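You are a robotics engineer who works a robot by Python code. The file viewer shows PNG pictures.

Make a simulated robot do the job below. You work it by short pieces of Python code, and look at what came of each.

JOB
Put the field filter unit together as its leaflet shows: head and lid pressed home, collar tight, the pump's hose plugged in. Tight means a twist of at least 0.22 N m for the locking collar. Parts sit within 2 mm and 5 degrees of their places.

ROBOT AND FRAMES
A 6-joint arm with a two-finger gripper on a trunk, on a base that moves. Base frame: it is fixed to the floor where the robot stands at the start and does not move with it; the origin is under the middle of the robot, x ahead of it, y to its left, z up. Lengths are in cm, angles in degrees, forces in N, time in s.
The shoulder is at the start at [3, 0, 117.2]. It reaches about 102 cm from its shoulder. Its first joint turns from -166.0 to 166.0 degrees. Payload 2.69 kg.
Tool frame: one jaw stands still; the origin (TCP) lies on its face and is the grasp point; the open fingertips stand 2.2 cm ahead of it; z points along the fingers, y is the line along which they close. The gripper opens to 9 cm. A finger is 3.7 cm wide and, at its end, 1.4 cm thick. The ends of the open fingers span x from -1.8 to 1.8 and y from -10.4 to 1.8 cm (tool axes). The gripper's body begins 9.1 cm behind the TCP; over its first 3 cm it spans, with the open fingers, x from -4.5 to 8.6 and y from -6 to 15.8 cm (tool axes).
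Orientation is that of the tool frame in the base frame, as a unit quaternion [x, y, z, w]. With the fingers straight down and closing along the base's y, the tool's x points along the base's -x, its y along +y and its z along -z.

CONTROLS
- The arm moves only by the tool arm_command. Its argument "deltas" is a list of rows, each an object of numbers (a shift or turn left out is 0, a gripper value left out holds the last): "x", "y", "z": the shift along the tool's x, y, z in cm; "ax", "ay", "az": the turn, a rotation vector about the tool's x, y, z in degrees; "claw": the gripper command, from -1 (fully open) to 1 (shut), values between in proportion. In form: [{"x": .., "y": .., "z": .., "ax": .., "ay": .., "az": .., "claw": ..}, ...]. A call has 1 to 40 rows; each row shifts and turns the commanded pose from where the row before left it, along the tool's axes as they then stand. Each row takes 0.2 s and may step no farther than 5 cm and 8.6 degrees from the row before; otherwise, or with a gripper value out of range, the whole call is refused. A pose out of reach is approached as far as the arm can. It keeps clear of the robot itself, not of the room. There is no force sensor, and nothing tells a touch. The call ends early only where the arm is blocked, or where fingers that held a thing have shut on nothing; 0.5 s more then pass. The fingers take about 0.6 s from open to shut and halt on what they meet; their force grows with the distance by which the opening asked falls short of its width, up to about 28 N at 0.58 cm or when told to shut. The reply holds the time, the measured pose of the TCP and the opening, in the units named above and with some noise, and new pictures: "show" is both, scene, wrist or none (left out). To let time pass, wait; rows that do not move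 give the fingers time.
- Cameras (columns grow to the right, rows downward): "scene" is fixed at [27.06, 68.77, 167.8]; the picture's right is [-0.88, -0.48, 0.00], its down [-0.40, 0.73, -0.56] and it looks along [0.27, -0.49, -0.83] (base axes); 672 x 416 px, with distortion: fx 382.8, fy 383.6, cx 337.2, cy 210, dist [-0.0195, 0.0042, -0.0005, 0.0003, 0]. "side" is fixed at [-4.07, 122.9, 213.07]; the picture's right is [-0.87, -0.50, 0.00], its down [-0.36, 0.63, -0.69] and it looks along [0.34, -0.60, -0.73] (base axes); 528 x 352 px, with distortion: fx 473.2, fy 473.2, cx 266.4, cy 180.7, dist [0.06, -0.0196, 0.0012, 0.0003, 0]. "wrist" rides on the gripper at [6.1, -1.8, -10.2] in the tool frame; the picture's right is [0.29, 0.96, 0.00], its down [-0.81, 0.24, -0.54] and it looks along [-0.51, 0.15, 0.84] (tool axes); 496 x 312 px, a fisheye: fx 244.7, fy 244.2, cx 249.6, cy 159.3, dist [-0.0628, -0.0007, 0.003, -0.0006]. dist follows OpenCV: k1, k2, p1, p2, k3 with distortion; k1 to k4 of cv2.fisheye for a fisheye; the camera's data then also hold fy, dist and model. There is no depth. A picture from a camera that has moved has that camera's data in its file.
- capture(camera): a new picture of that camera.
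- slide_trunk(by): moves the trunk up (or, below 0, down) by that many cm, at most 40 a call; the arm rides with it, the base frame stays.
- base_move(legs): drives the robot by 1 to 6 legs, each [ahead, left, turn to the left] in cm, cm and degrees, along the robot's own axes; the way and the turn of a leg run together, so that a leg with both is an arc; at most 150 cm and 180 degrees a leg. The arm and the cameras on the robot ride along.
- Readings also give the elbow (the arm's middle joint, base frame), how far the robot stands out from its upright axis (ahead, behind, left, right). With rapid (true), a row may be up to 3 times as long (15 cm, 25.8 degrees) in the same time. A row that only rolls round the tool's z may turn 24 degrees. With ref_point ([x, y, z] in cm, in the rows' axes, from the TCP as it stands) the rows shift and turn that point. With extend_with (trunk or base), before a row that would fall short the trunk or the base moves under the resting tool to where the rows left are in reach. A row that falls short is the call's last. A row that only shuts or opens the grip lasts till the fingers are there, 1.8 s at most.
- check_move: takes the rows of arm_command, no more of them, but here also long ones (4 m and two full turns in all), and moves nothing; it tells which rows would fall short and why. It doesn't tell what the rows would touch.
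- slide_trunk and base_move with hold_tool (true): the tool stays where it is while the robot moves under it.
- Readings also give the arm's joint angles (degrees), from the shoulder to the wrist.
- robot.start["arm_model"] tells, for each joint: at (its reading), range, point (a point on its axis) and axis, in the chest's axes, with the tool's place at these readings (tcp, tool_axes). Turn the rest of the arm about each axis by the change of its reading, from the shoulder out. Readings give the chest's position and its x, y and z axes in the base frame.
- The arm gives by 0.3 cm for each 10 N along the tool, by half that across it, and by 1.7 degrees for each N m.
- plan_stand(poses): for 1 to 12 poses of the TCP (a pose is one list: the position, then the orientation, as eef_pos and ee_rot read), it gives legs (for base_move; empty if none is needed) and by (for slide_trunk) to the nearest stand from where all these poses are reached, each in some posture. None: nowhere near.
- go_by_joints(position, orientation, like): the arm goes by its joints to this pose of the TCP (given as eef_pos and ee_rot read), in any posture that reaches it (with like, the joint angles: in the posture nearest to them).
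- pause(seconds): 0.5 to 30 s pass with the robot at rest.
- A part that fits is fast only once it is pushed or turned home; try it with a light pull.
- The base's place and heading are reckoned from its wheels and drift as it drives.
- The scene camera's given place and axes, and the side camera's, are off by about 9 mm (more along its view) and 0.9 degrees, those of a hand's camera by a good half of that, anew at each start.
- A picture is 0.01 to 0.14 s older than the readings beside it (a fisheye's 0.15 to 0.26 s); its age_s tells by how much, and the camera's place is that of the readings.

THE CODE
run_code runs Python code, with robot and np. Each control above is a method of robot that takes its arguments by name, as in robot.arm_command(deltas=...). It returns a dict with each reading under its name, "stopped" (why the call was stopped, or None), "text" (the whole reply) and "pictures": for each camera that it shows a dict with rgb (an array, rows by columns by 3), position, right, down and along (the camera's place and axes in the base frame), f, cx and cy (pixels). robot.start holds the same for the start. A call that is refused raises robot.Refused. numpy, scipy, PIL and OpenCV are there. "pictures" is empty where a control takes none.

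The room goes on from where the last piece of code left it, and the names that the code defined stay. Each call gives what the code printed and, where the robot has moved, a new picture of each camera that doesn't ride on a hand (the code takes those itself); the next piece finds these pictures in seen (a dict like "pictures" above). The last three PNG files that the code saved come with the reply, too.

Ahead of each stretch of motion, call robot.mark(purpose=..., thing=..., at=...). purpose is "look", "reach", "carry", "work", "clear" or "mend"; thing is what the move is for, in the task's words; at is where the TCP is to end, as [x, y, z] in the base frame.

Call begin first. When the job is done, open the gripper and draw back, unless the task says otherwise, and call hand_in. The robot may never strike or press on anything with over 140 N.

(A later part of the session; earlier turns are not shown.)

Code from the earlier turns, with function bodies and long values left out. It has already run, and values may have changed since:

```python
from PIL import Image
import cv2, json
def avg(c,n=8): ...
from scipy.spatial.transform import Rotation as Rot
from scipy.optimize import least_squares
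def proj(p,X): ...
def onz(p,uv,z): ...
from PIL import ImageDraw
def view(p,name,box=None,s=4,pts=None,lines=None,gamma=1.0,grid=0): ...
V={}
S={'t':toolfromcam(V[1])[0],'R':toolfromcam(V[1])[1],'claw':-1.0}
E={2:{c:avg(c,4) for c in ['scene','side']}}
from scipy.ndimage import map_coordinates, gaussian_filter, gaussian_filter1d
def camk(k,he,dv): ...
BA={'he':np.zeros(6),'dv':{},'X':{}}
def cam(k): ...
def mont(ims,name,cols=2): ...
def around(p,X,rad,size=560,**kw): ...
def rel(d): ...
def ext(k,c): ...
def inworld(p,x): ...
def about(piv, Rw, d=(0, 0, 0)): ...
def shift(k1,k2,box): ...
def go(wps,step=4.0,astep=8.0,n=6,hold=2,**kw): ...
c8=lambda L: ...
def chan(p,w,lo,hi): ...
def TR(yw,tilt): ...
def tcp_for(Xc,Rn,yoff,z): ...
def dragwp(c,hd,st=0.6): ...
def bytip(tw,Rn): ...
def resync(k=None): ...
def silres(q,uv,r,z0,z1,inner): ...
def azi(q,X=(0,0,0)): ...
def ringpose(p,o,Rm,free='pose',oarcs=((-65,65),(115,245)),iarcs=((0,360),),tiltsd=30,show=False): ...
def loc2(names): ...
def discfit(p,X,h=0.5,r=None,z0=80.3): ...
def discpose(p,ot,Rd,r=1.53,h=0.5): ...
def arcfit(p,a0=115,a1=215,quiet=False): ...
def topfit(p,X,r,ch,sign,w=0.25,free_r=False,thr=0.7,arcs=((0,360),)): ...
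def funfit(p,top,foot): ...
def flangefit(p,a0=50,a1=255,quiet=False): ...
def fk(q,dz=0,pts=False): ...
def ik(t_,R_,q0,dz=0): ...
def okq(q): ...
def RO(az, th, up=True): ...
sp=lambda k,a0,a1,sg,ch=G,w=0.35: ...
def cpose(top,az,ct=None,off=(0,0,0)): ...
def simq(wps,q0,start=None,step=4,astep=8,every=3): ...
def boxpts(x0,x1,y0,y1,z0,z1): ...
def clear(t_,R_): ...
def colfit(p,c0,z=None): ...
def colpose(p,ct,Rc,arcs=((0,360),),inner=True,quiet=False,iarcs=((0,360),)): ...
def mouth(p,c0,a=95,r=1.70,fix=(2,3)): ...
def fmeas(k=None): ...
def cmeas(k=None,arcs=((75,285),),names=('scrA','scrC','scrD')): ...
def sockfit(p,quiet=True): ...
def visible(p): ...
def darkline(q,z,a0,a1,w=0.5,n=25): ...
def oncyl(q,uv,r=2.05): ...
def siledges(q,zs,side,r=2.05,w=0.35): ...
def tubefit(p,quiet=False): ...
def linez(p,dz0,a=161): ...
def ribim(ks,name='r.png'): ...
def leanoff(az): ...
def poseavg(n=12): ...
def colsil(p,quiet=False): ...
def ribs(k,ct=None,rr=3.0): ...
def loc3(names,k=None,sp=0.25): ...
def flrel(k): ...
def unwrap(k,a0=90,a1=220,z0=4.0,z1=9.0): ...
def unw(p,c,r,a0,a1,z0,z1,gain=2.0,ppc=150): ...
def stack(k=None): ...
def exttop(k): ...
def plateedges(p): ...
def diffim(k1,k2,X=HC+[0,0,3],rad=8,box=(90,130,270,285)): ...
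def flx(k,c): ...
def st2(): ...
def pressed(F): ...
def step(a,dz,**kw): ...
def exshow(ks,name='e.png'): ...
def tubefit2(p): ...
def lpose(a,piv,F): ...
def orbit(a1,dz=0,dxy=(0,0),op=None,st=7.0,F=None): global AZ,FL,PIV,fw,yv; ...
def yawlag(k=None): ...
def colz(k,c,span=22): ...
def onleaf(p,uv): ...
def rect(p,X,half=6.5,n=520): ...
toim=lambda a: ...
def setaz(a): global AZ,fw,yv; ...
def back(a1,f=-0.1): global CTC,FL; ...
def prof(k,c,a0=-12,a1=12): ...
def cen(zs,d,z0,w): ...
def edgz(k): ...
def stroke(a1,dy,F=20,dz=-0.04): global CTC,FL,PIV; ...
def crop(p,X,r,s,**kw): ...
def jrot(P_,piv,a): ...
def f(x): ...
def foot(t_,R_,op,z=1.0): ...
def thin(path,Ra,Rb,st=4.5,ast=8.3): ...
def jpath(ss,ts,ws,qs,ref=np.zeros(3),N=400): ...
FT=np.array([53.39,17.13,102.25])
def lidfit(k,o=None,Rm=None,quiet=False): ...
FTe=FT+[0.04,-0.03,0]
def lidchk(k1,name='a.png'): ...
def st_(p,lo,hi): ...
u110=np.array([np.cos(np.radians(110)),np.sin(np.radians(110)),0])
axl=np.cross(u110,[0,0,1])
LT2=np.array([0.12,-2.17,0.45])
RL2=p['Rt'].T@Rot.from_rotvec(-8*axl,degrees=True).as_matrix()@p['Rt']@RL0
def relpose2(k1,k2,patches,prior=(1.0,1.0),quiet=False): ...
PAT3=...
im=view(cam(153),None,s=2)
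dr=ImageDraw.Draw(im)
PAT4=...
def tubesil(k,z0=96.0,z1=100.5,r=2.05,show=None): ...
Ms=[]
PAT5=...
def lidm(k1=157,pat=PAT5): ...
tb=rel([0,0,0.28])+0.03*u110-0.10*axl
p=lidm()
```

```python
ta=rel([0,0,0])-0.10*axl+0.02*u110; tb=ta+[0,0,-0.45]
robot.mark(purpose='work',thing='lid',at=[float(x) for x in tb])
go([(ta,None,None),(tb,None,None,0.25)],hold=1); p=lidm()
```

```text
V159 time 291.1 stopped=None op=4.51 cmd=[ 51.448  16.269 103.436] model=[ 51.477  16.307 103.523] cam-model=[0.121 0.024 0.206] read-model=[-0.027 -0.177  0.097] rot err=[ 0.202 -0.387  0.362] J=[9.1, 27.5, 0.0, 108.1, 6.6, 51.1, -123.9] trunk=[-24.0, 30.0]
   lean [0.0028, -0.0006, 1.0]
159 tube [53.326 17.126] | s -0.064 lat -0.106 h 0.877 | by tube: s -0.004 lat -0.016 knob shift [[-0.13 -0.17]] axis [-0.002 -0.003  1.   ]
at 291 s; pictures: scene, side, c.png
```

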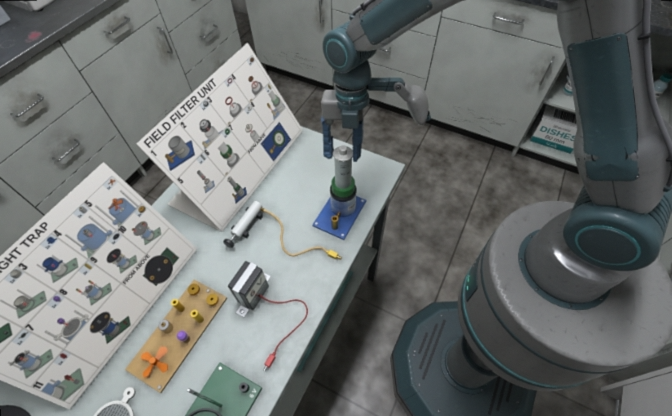

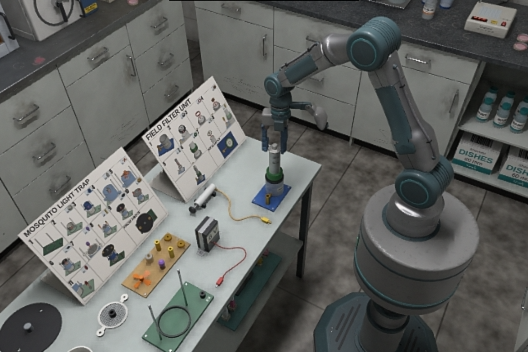

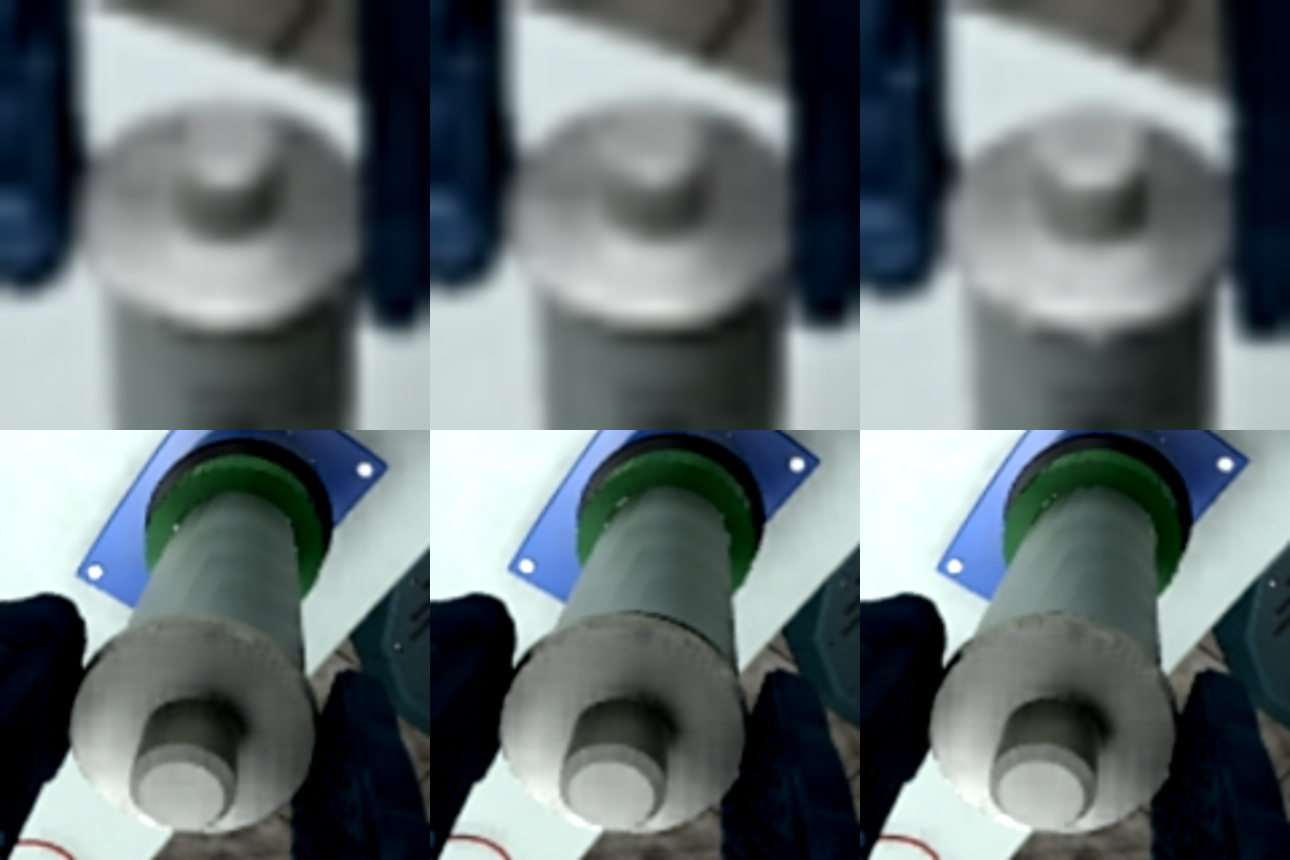

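```python
for k in (152,153,154,155,156,157,158,159):
    p=cam(k); r=Rot.from_matrix(p['Rt']@V[k]['Rc'].T).as_rotvec(degrees=True); d=p['tt']-V[k]['tc']
    print(k,'far side down %.2f moving side up %.2f'%(r@axl,-r@u110),'| act-cmd u110 %.3f lat %.3f z %.3f'%(d@u110,d@axl,d[2]),V[k]['r']['chest axes'][2][:2])
ta=rel([0,0,0.16])-0.06*u110+0.05*axl; tb=ta+0.14*axl-0.03*u110
robot.mark(purpose='mend',thing='lid',at=[float(x) for x in tb])
go([(ta,None,None),(tb,None,None,0.07)],hold=1); p=lidm()
```

```text
152 far side down -0.10 moving side up 0.29 | act-cmd u110 0.376 lat -0.176 z 0.047 [0.003, -0.0003]
153 far side down -0.21 moving side up 0.79 | act-cmd u110 0.309 lat -0.225 z 0.251 [0.002, 0.0]
154 far side down -0.21 moving side up 1.25 | act-cmd u110 0.410 lat -0.441 z 0.682 [0.0002, 0.0001]
155 far side down -0.06 moving side up 0.49 | act-cmd u110 0.162 lat -0.227 z 0.041 [0.0022, -0.0006]
156 far side down -0.11 moving side up 0.39 | act-cmd u110 0.146 lat -0.219 z -0.200 [0.0028, -0.0006]
157 far side down -0.68 moving side up 0.37 | act-cmd u110 0.174 lat -0.157 z 0.133 [0.0025, -0.0007]
158 far side down -0.20 moving side up 0.39 | act-cmd u110 0.245 lat -0.053 z -0.085 [0.0029, -0.0004]
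159 far side down -0.17 moving side up 0.56 | act-cmd u110 0.207 lat -0.100 z 0.273 [0.0028, -0.0006]
V160 time 292.2 stopped=None op=4.51 cmd=[ 51.657  16.25  103.596] model=[ 51.676  16.308 103.689] cam-model=[-0.077 -0.042  0.015] read-model=[-0.106 -0.158 -0.079] rot err=[ 0.225 -0.102  0.576] J=[9.1, 27.7, 0.0, 107.7, 6.5, 51.6, -123.9] trunk=[-24.0, 30.0]
   lean [0.0027, -0.0004, 1.0]
160 tube [53.32  17.137] | s -0.018 lat -0.026 h 0.848 | by tube: s 0.055 lat 0.065 knob shift [[ 0.15 -1.36]] axis [ 0.001 -0.001  1.   ]
at 292 s; pictures: scene, side, c.png
```

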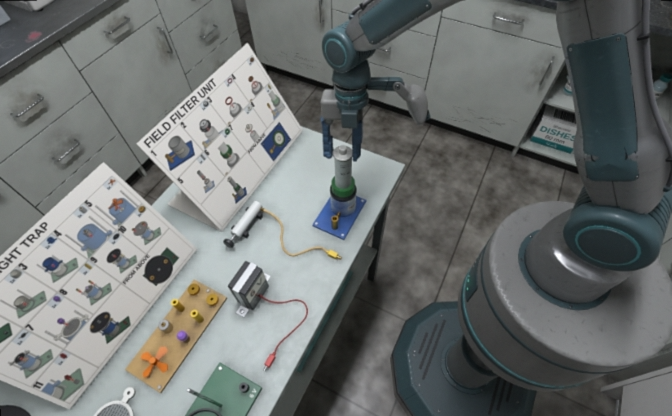

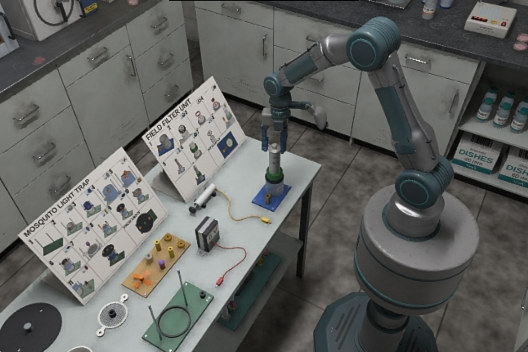

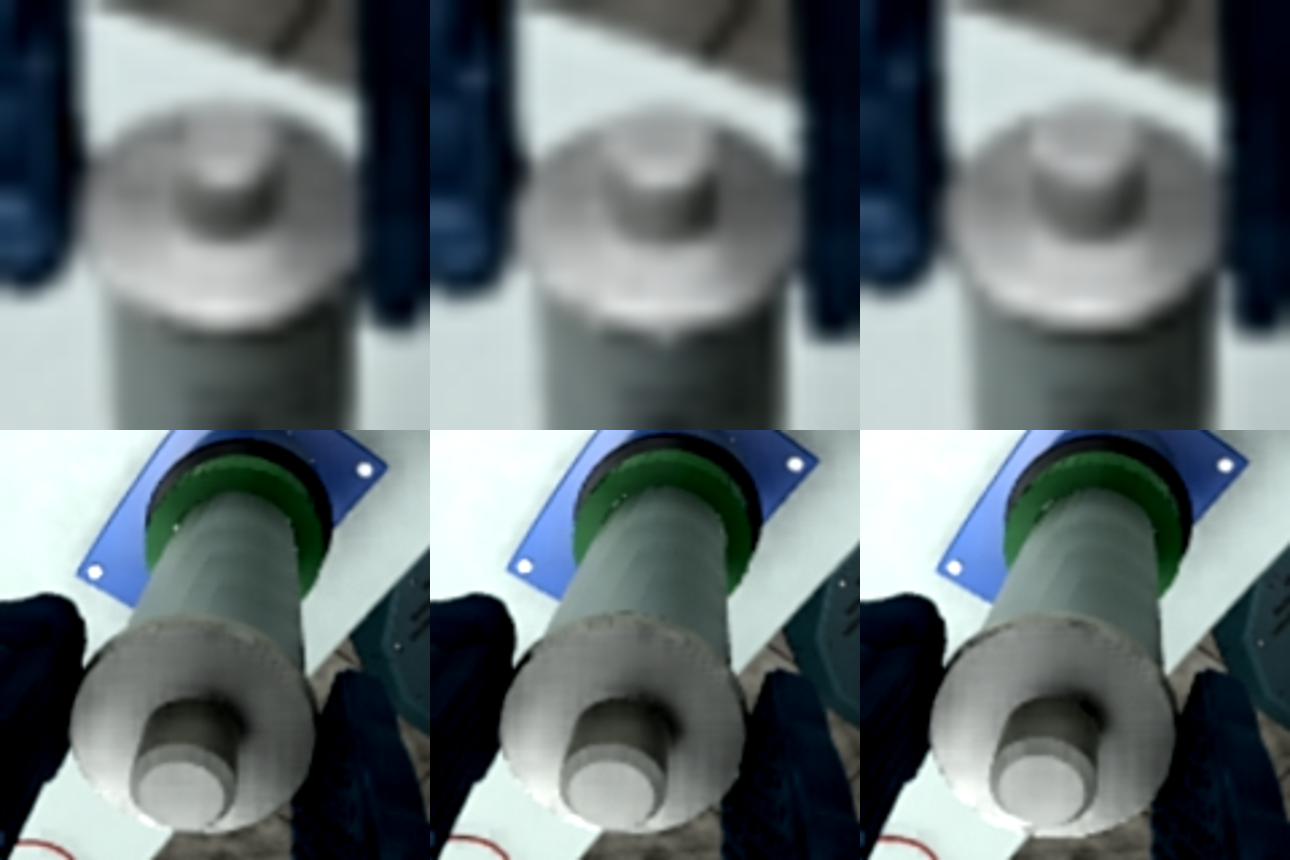

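```python
tb=rel([0.03,0,-0.4])
robot.mark(purpose='work',thing='lid',at=[float(x) for x in tb])
go([(tb,None,None,0.2)],hold=1); p=lidm()
def defl(ks):
    for k in ks:
        p=cam(k); r=Rot.from_matrix(p['Rt']@V[k]['Rc'].T).as_rotvec(degrees=True); d=p['tt']-V[k]['tc']
        print(k,'far side down %.2f moving side up %.2f'%(r@axl,-r@u110),'| act-cmd u110 %.3f lat %.3f z %.3f'%(d@u110,d@axl,d[2]),V[k]['r']['chest axes'][2][:2])
defl([160,161])
mont([view(st_(cam(j),40,190),None,box=(155,75,270,180),s=5,grid=10) for j in (152,159,160,161)],'b.png',cols=2)
```

```text
V161 time 293.1 stopped=None op=4.51 cmd=[ 51.687  16.25  103.196] model=[ 51.665  16.298 103.309] cam-model=[-0.121 -0.125  0.207] read-model=[-0.035 -0.108  0.011] rot err=[ 0.049 -0.213  0.519] J=[9.0, 28.1, 0.0, 107.8, 6.4, 51.1, -123.7] trunk=[-24.0, 30.0]
   lean [0.0023, -0.0005, 1.0]
161 tube [53.325 17.118] | s 0.051 lat -0.049 h 0.497 | by tube: s 0.104 lat 0.044 knob shift [[-0.15  0.12]] axis [-0.001 -0.001  1.   ]
160 far side down -0.17 moving side up 0.38 | act-cmd u110 0.247 lat -0.209 z 0.091 [0.0027, -0.0004]
161 far side down -0.21 moving side up 0.45 | act-cmd u110 0.192 lat -0.261 z 0.137 [0.0023, -0.0005]
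at 293 s; pictures: scene, side, c.png, b.png
```

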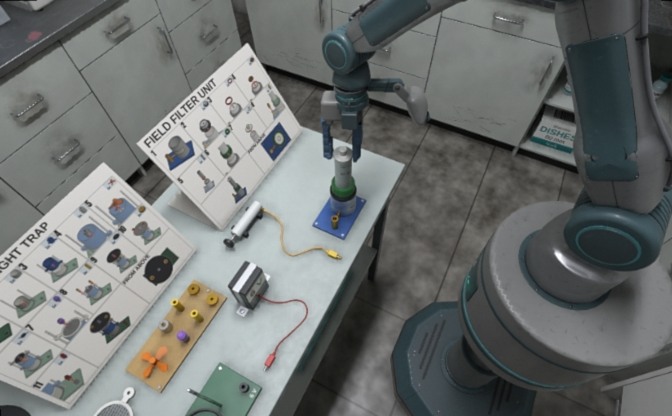

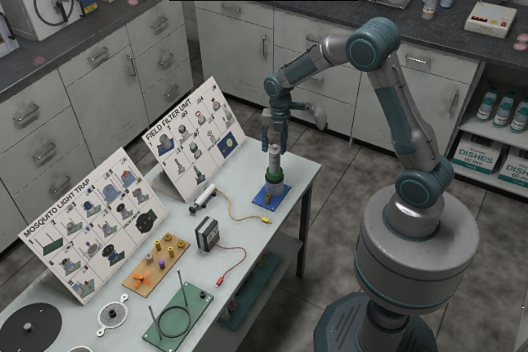

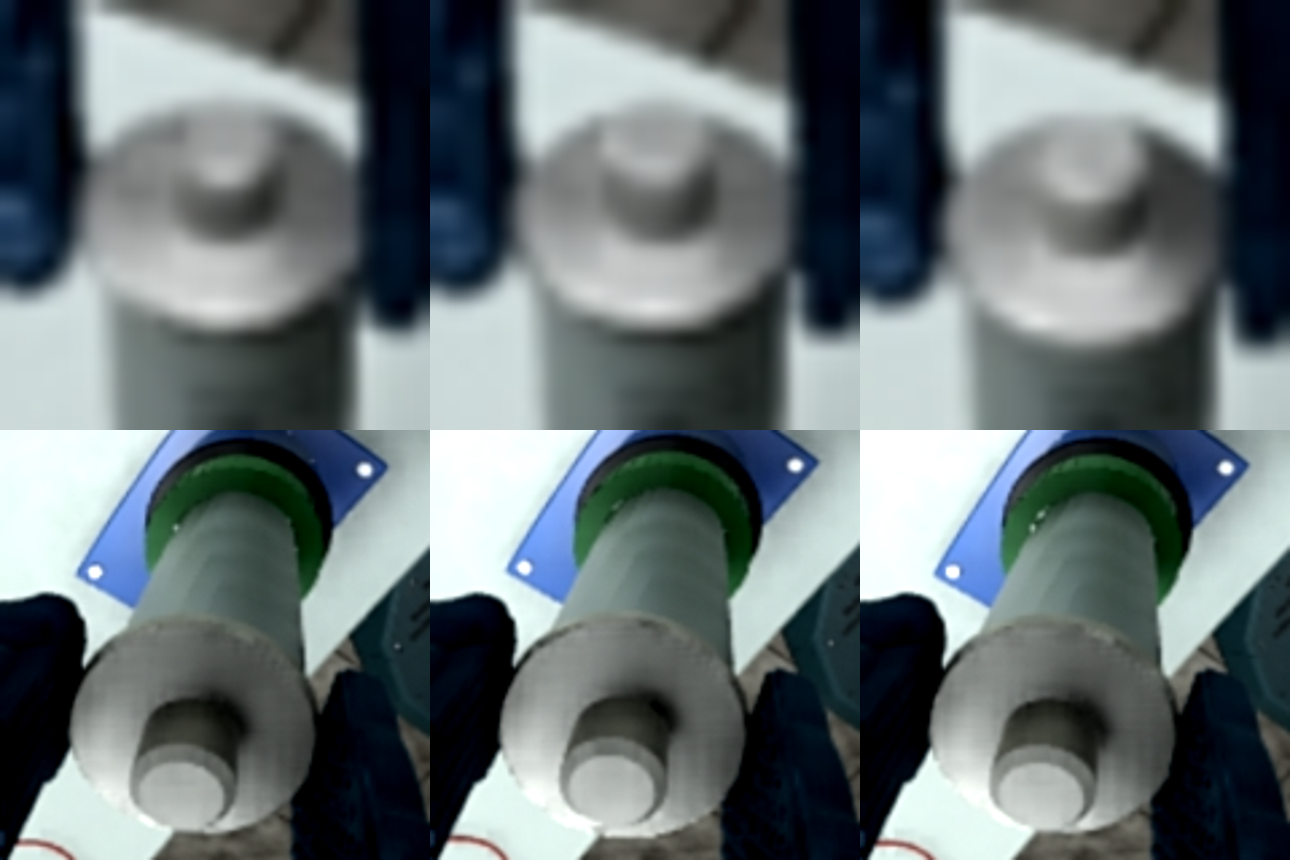

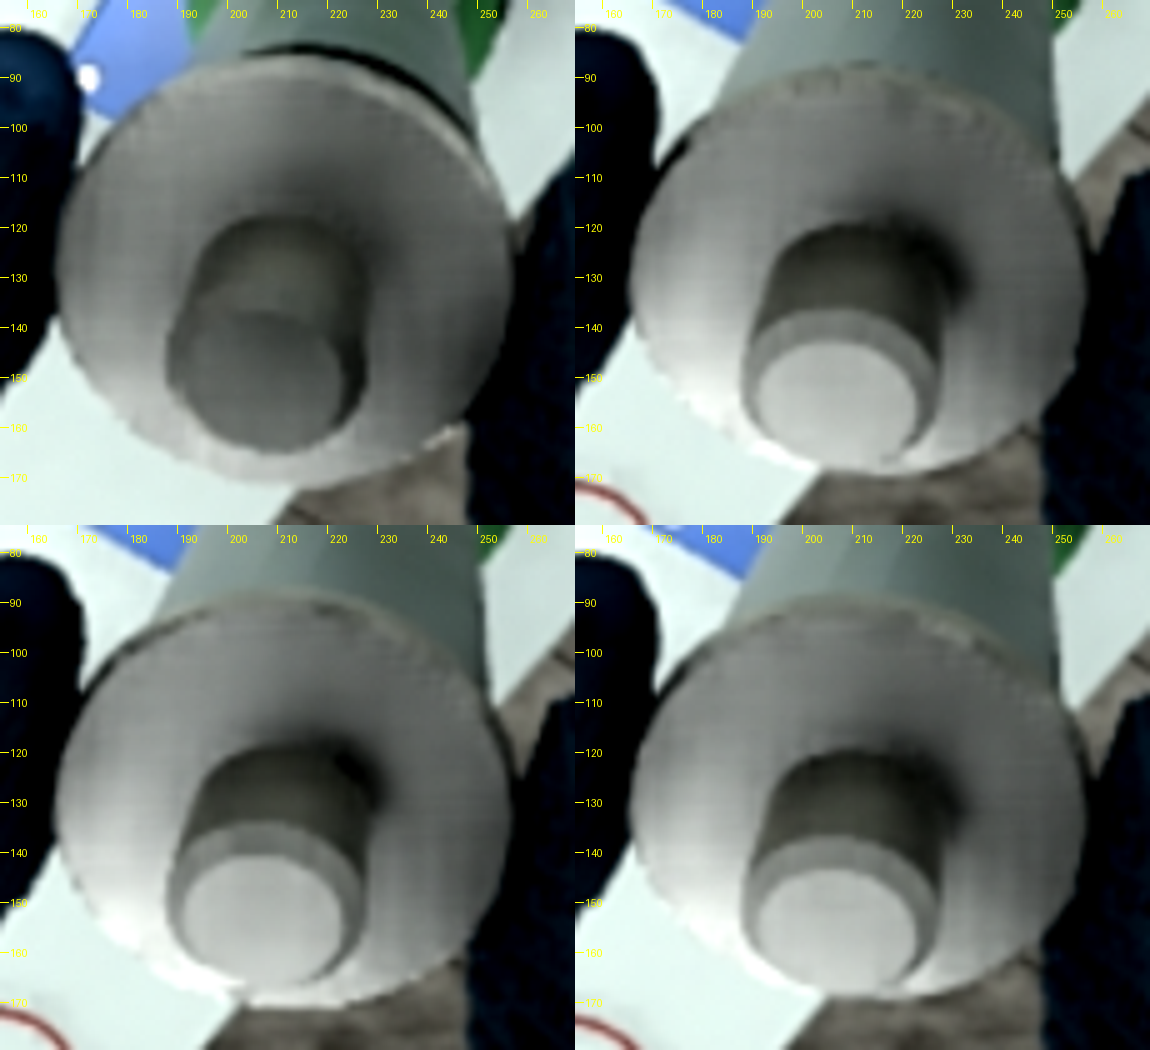

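```python
Rneu=S['R'].copy(); tneu=S['t'].copy()
piv=S['t']+S['R']@LT2
t_,R_=about(piv,Rot.from_rotvec(0.6*u110,degrees=True).as_matrix(),(0.19,-0.04,-0.8))
robot.mark(purpose='work',thing='lid',at=[float(x) for x in t_])
go([(t_,R_,None,0.3)],hold=2); p=lidm(); defl([161,162])
```

```text
V162 time 294.2 stopped=None op=4.51 cmd=[ 51.883  16.212 102.418] model=[ 51.605  16.281 102.663] cam-model=[-0.07  -0.117  0.658] read-model=[-0.025 -0.061  0.437] rot err=[ 0.447 -0.973  0.515] J=[9.1, 28.6, 0.0, 107.5, 6.6, 50.9, -124.1] trunk=[-24.0, 30.0]
   lean [-0.0002, -0.0003, 1.0]
162 tube [53.341 17.125] | s 0.039 lat -0.051 h 0.380 | by tube: s 0.093 lat 0.025 knob shift [[-0.11  0.46]] axis [-0.    -0.001  1.   ]
161 far side down -0.21 moving side up 0.45 | act-cmd u110 0.192 lat -0.261 z 0.137 [0.0023, -0.0005]
162 far side down -0.20 moving side up 1.03 | act-cmd u110 0.302 lat -0.433 z 0.797 [-0.0002, -0.0003]
at 294 s; pictures: scene, side, c.png
```

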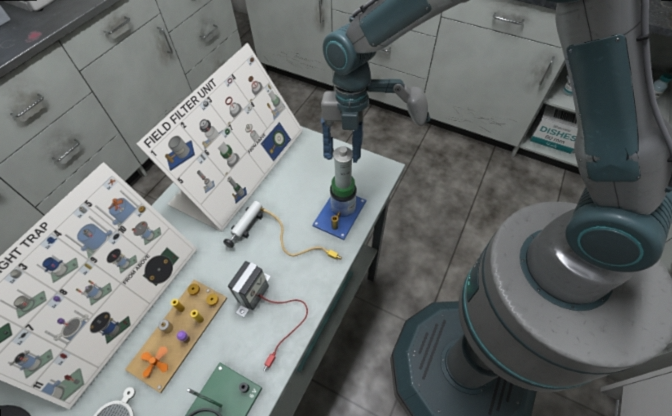

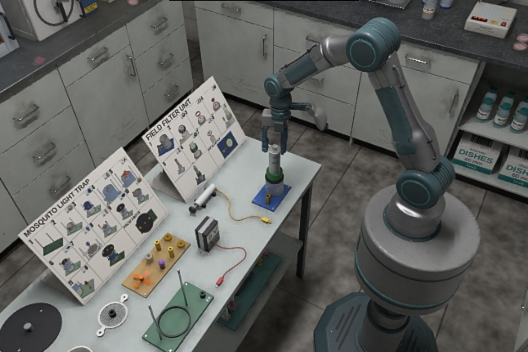

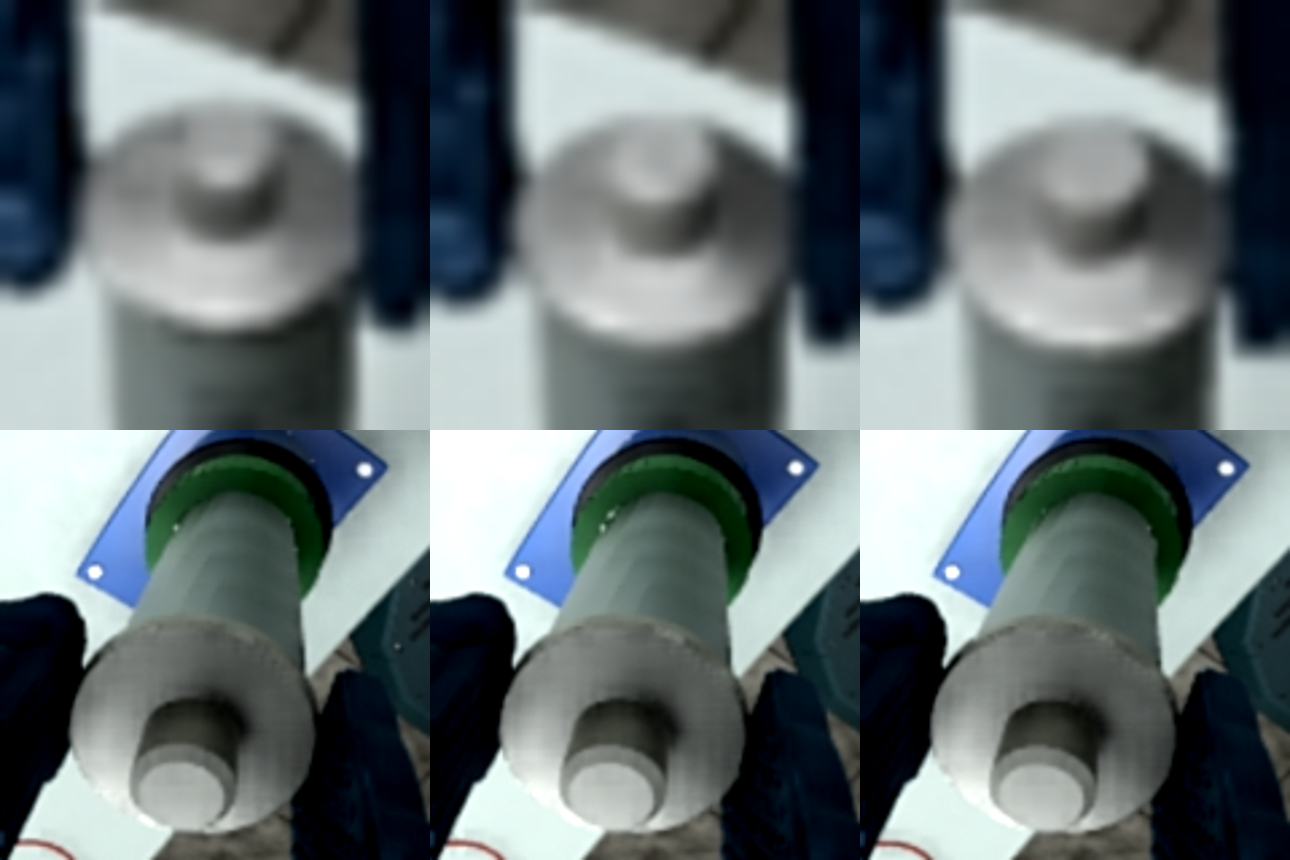

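```python
tn=S['t']+0.03*u110-0.28*axl; tn[2]=103.24
robot.mark(purpose='work',thing='lid',at=[float(x) for x in tn+[-0.03,0,0.24]])
go([(tn,Rneu,None)],hold=1); p=lidm(); k1=max(V)
go([(tn+[-0.03,0,0.24],Rneu,None)],hold=1); p=lidm(); k2=max(V); defl([k1,k2])
diffim(k1,k2,X=FT+[0,0,-3],rad=10,box=(140,20,310,185))
```

```text
V163 time 294.8 stopped=None op=4.51 cmd=[ 51.61   16.145 103.24 ] model=[ 51.536  16.193 103.379] cam-model=[0.055 0.006 0.037] read-model=[ 0.034  0.027 -0.279] rot err=[ 0.24  -0.346  0.46 ] J=[9.1, 28.2, 0.0, 107.8, 6.6, 51.0, -124.1] trunk=[-24.0, 30.0]
   lean [0.0018, -0.0005, 1.0]
163 tube [53.341 17.125] | s 0.046 lat -0.055 h 0.373 | by tube: s 0.100 lat 0.020 knob shift [[-0.23  0.68]] axis [ 0.    -0.002  1.   ]
V164 time 295.2 stopped=None op=4.51 cmd=[ 51.58   16.145 103.48 ] model=[ 51.609  16.182 103.567] cam-model=[-0.024  0.023 -0.151] read-model=[-0.039  0.038 -0.457] rot err=[ 0.196 -0.287  0.422] J=[9.1, 28.1, 0.0, 108.0, 6.6, 50.9, -124.1] trunk=[-24.0, 30.0]
   lean [0.0028, -0.0006, 1.0]
164 tube [53.324 17.133] | s 0.041 lat -0.069 h 0.375 | by tube: s 0.108 lat 0.020 knob shift [[-0.3  0.7]] axis [ 0.    -0.003  1.   ]
163 far side down -0.17 moving side up 0.40 | act-cmd u110 0.265 lat -0.158 z -0.030 [0.0018, -0.0005]
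164 far side down -0.11 moving side up 0.42 | act-cmd u110 0.259 lat -0.144 z -0.269 [0.0028, -0.0006]
at 295 s; pictures: scene, side, c.png, m.png
```

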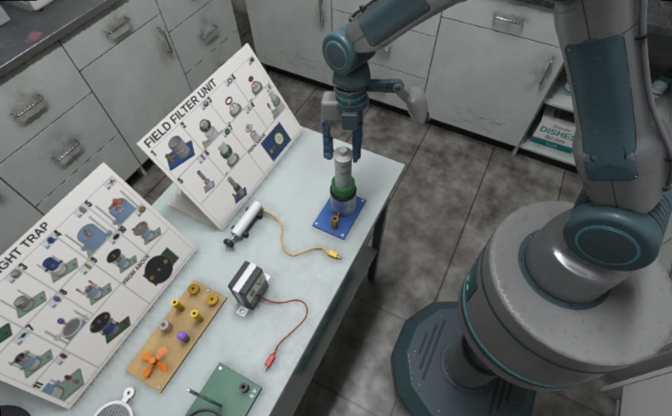

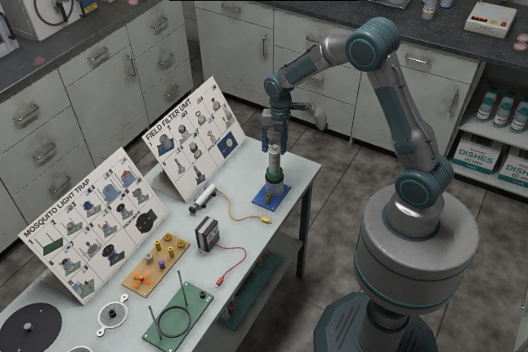

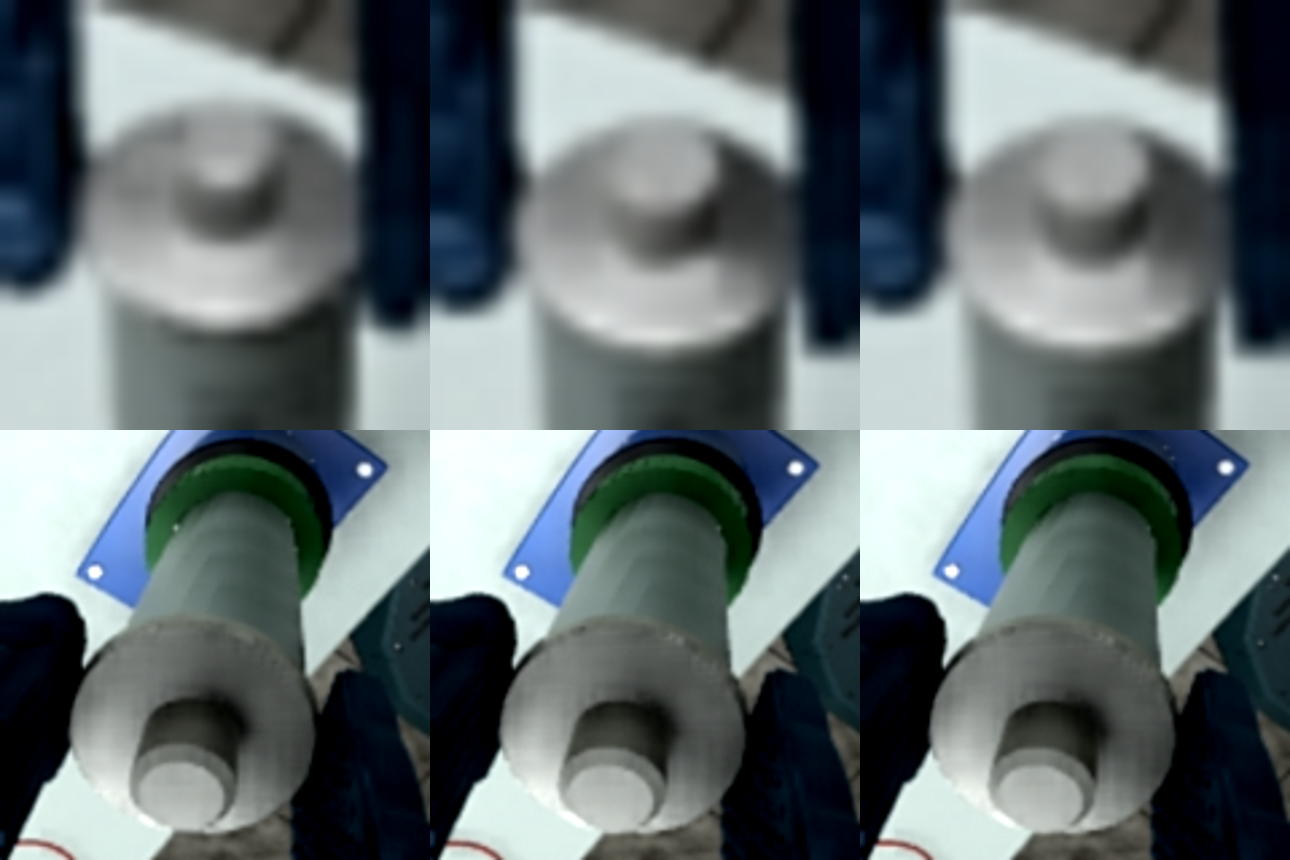

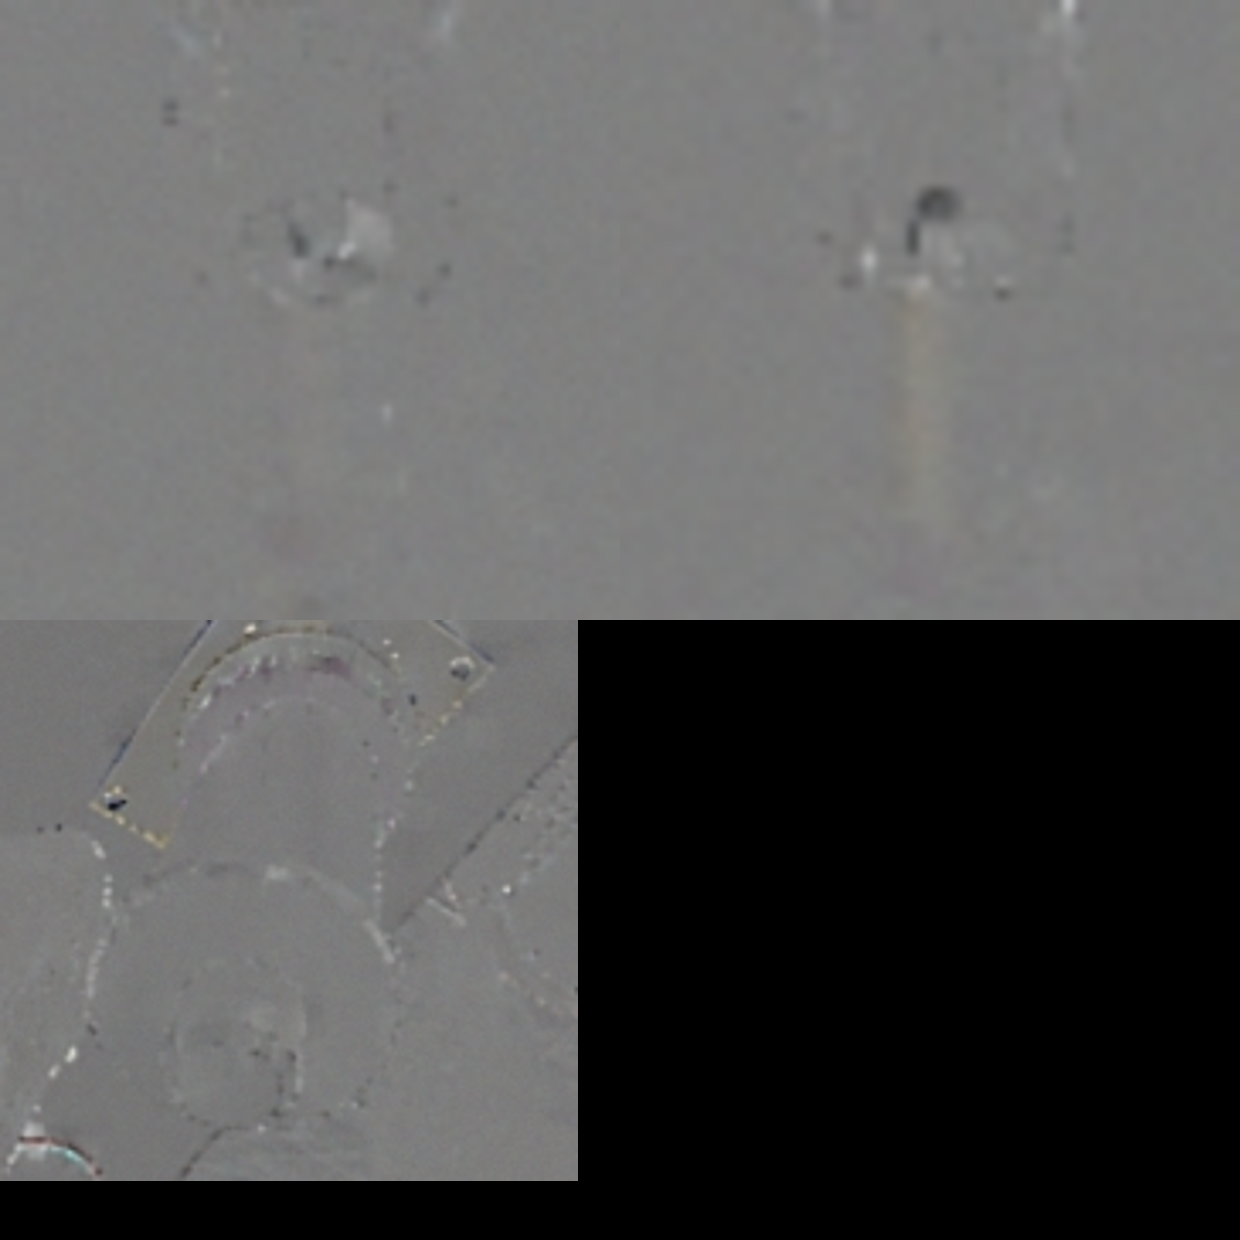

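```python
robot.mark(purpose='work',thing='lid',at=[float(x) for x in rel([-0.02,-0.02,0.15])])
go([(rel([-0.02,-0.02,0.15]),None,None)],hold=1); p=lidm(); k2=max(V); defl([k2])
diffim(164,k2,X=FT+[0,0,-3],rad=10,box=(140,20,310,185))
```

```text
V165 time 295.9 stopped=None op=4.51 cmd=[ 51.56   16.125 103.63 ] model=[ 51.61   16.183 103.708] cam-model=[-0.099  0.111 -0.281] read-model=[ 0.02   0.057 -0.288] rot err=[ 0.178 -0.262  0.518] J=[9.1, 27.8, 0.0, 107.9, 6.5, 51.2, -124.0] trunk=[-24.0, 30.0]
   lean [0.003, -0.0004, 1.0]
165 tube [53.316 17.13 ] | s 0.031 lat -0.103 h 0.707 | by tube: s 0.097 lat -0.006 knob shift [[-0.49  0.78]] axis [-0.001 -0.003  1.   ]
165 far side down -0.15 moving side up 0.50 | act-cmd u110 0.282 lat -0.153 z -0.089 [0.003, -0.0004]
at 296 s; pictures: scene, side, c.png, m.png
```

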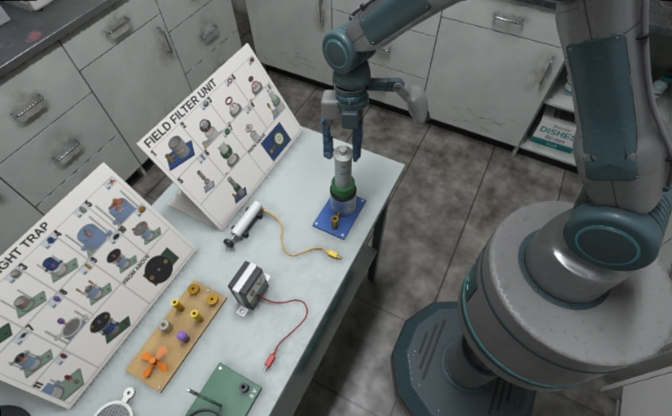

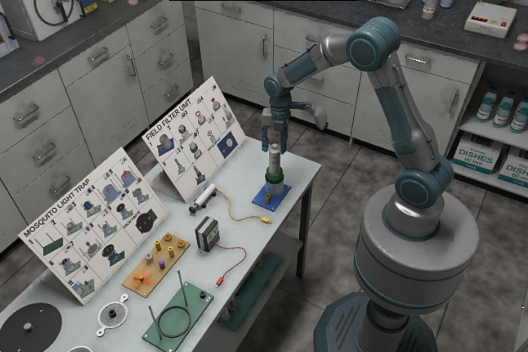

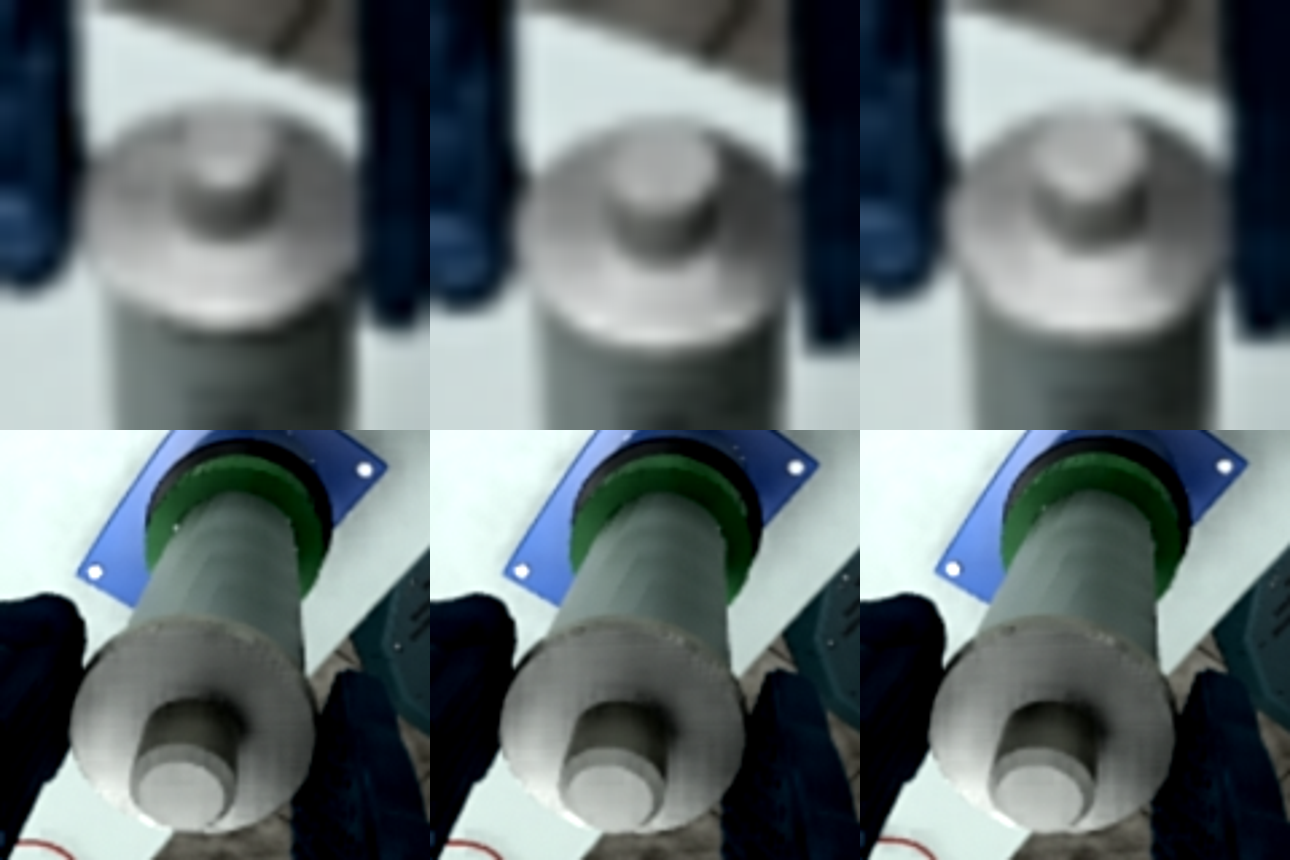

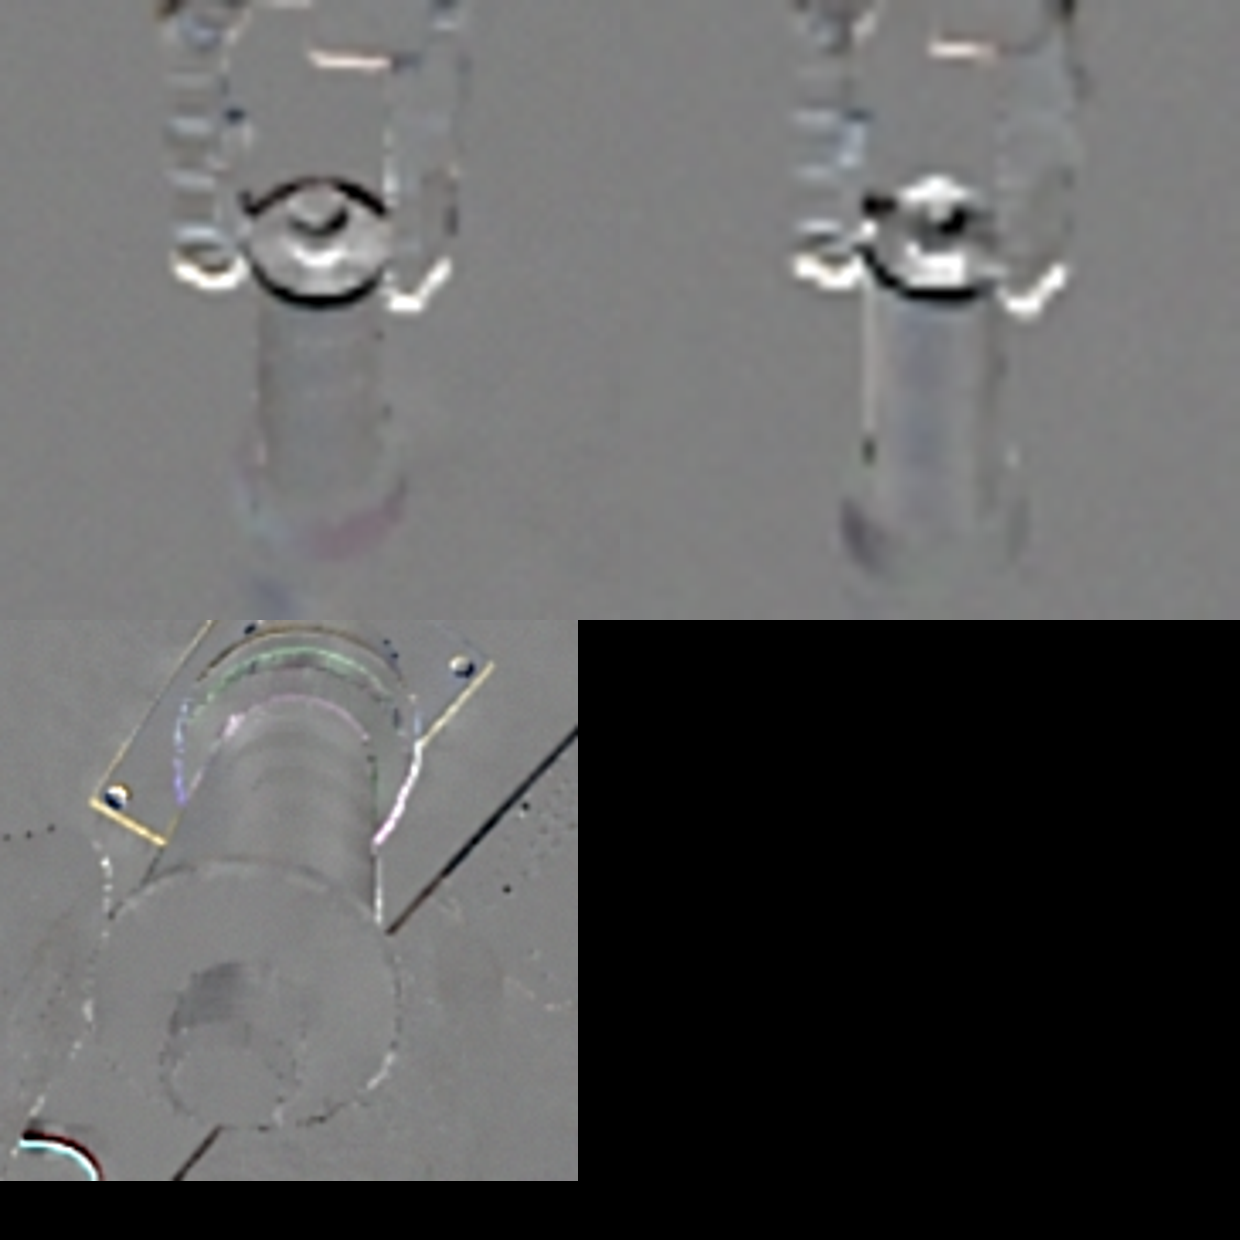

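```python
t0=S['t'].copy(); tb=t0+[0,0,0.22]+0.03*axl
robot.mark(purpose='mend',thing='lid',at=[float(x) for x in tb])
go([(t0+[0,0,1.6],None,None,0.8),(t0+[0,0,1.6],None,None),(tb,None,None,0.7)],hold=2); p=lidm(); defl([max(V)])
```

```text
V166 time 297.4 stopped=None op=4.51 cmd=[ 51.588  16.135 103.85 ] model=[ 51.627  16.193 103.933] cam-model=[-0.009 -0.016  0.065] read-model=[-0.047 -0.143 -0.093] rot err=[ 0.124 -0.297  0.504] J=[9.1, 27.5, 0.0, 107.6, 6.5, 51.8, -124.0] trunk=[-24.0, 30.0]
   lean [0.0029, -0.0004, 1.0]
166 tube [53.298 17.168] | s 0.101 lat 0.026 h 1.014 | by tube: s 0.210 lat 0.127 knob shift [[-0.43  0.69]] axis [-0.    -0.002  1.   ]
166 far side down -0.14 moving side up 0.45 | act-cmd u110 0.211 lat -0.053 z 0.000 [0.0029, -0.0004]
at 297 s; pictures: scene, side, c.png
```

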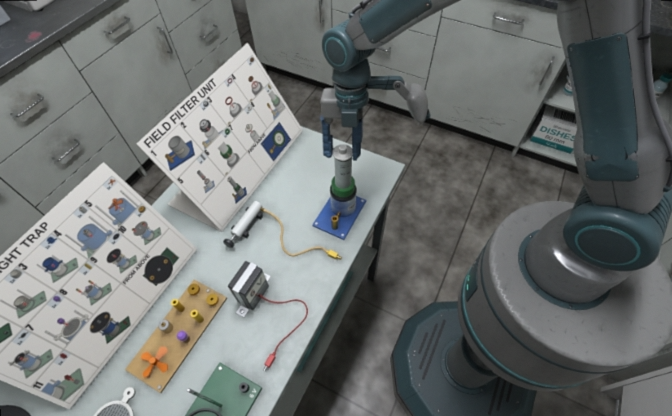

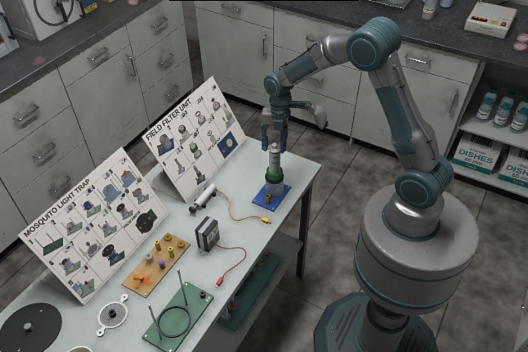

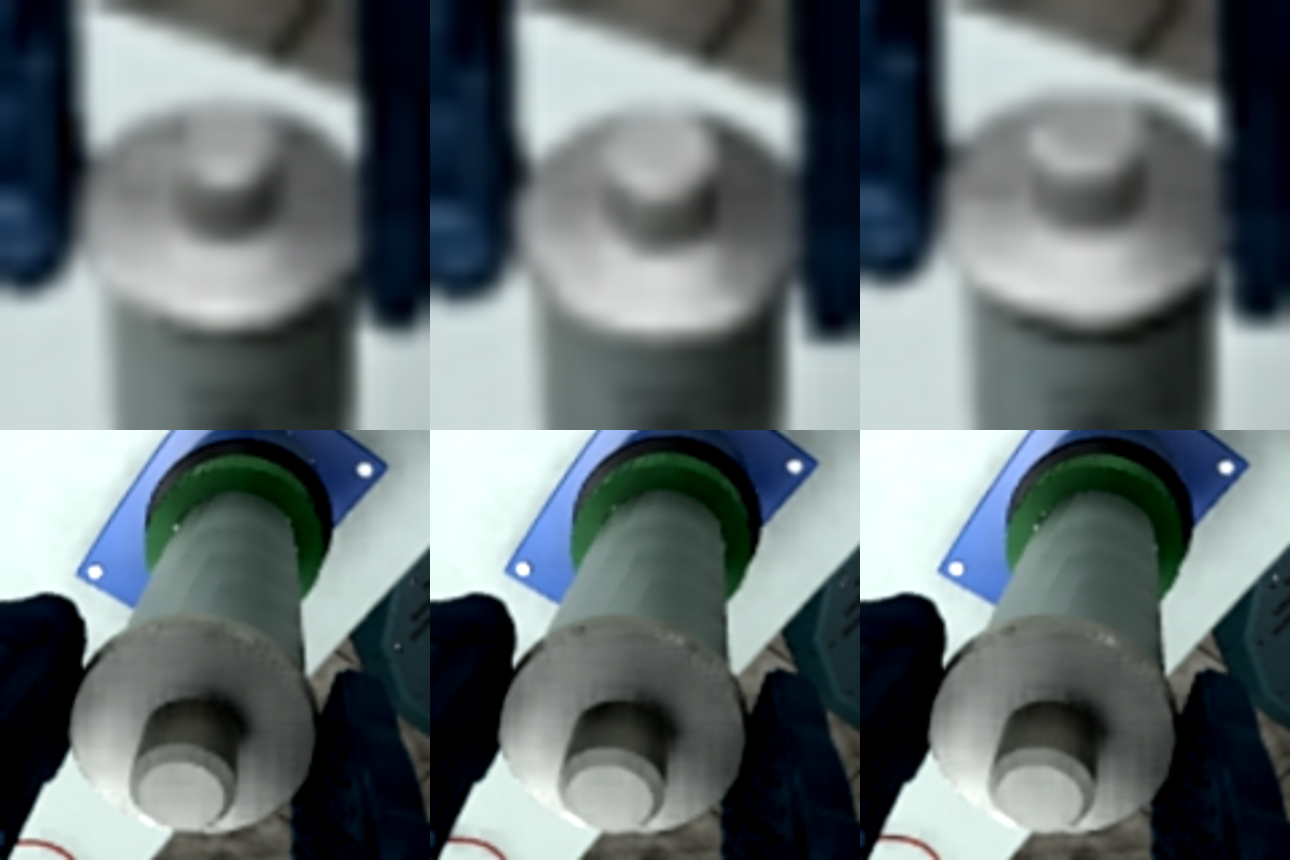

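```python
tb=rel([0,0,-0.04])+0.075*u110-0.10*axl
go([(tb,None,None)],hold=1); p=lidm(); defl([max(V)])
```

```text
V167 time 298.0 stopped=None op=4.51 cmd=[ 51.468  16.171 103.81 ] model=[ 51.508  16.23  103.893] cam-model=[ 0.059 -0.043 -0.105] read-model=[-0.188 -0.08  -0.163] rot err=[ 0.127 -0.296  0.515] J=[9.2, 27.4, 0.0, 107.9, 6.5, 51.6, -124.1] trunk=[-24.0, 30.0]
   lean [0.0029, -0.0004, 1.0]
167 tube [53.323 17.133] | s 0.058 lat -0.106 h 0.997 | by tube: s 0.126 lat -0.017 knob shift [[-0.43  0.66]] axis [-0.    -0.003  1.   ]
167 far side down -0.13 moving side up 0.44 | act-cmd u110 0.178 lat -0.085 z 0.023 [0.0029, -0.0004]
at 298 s; pictures: scene, side, c.png
```

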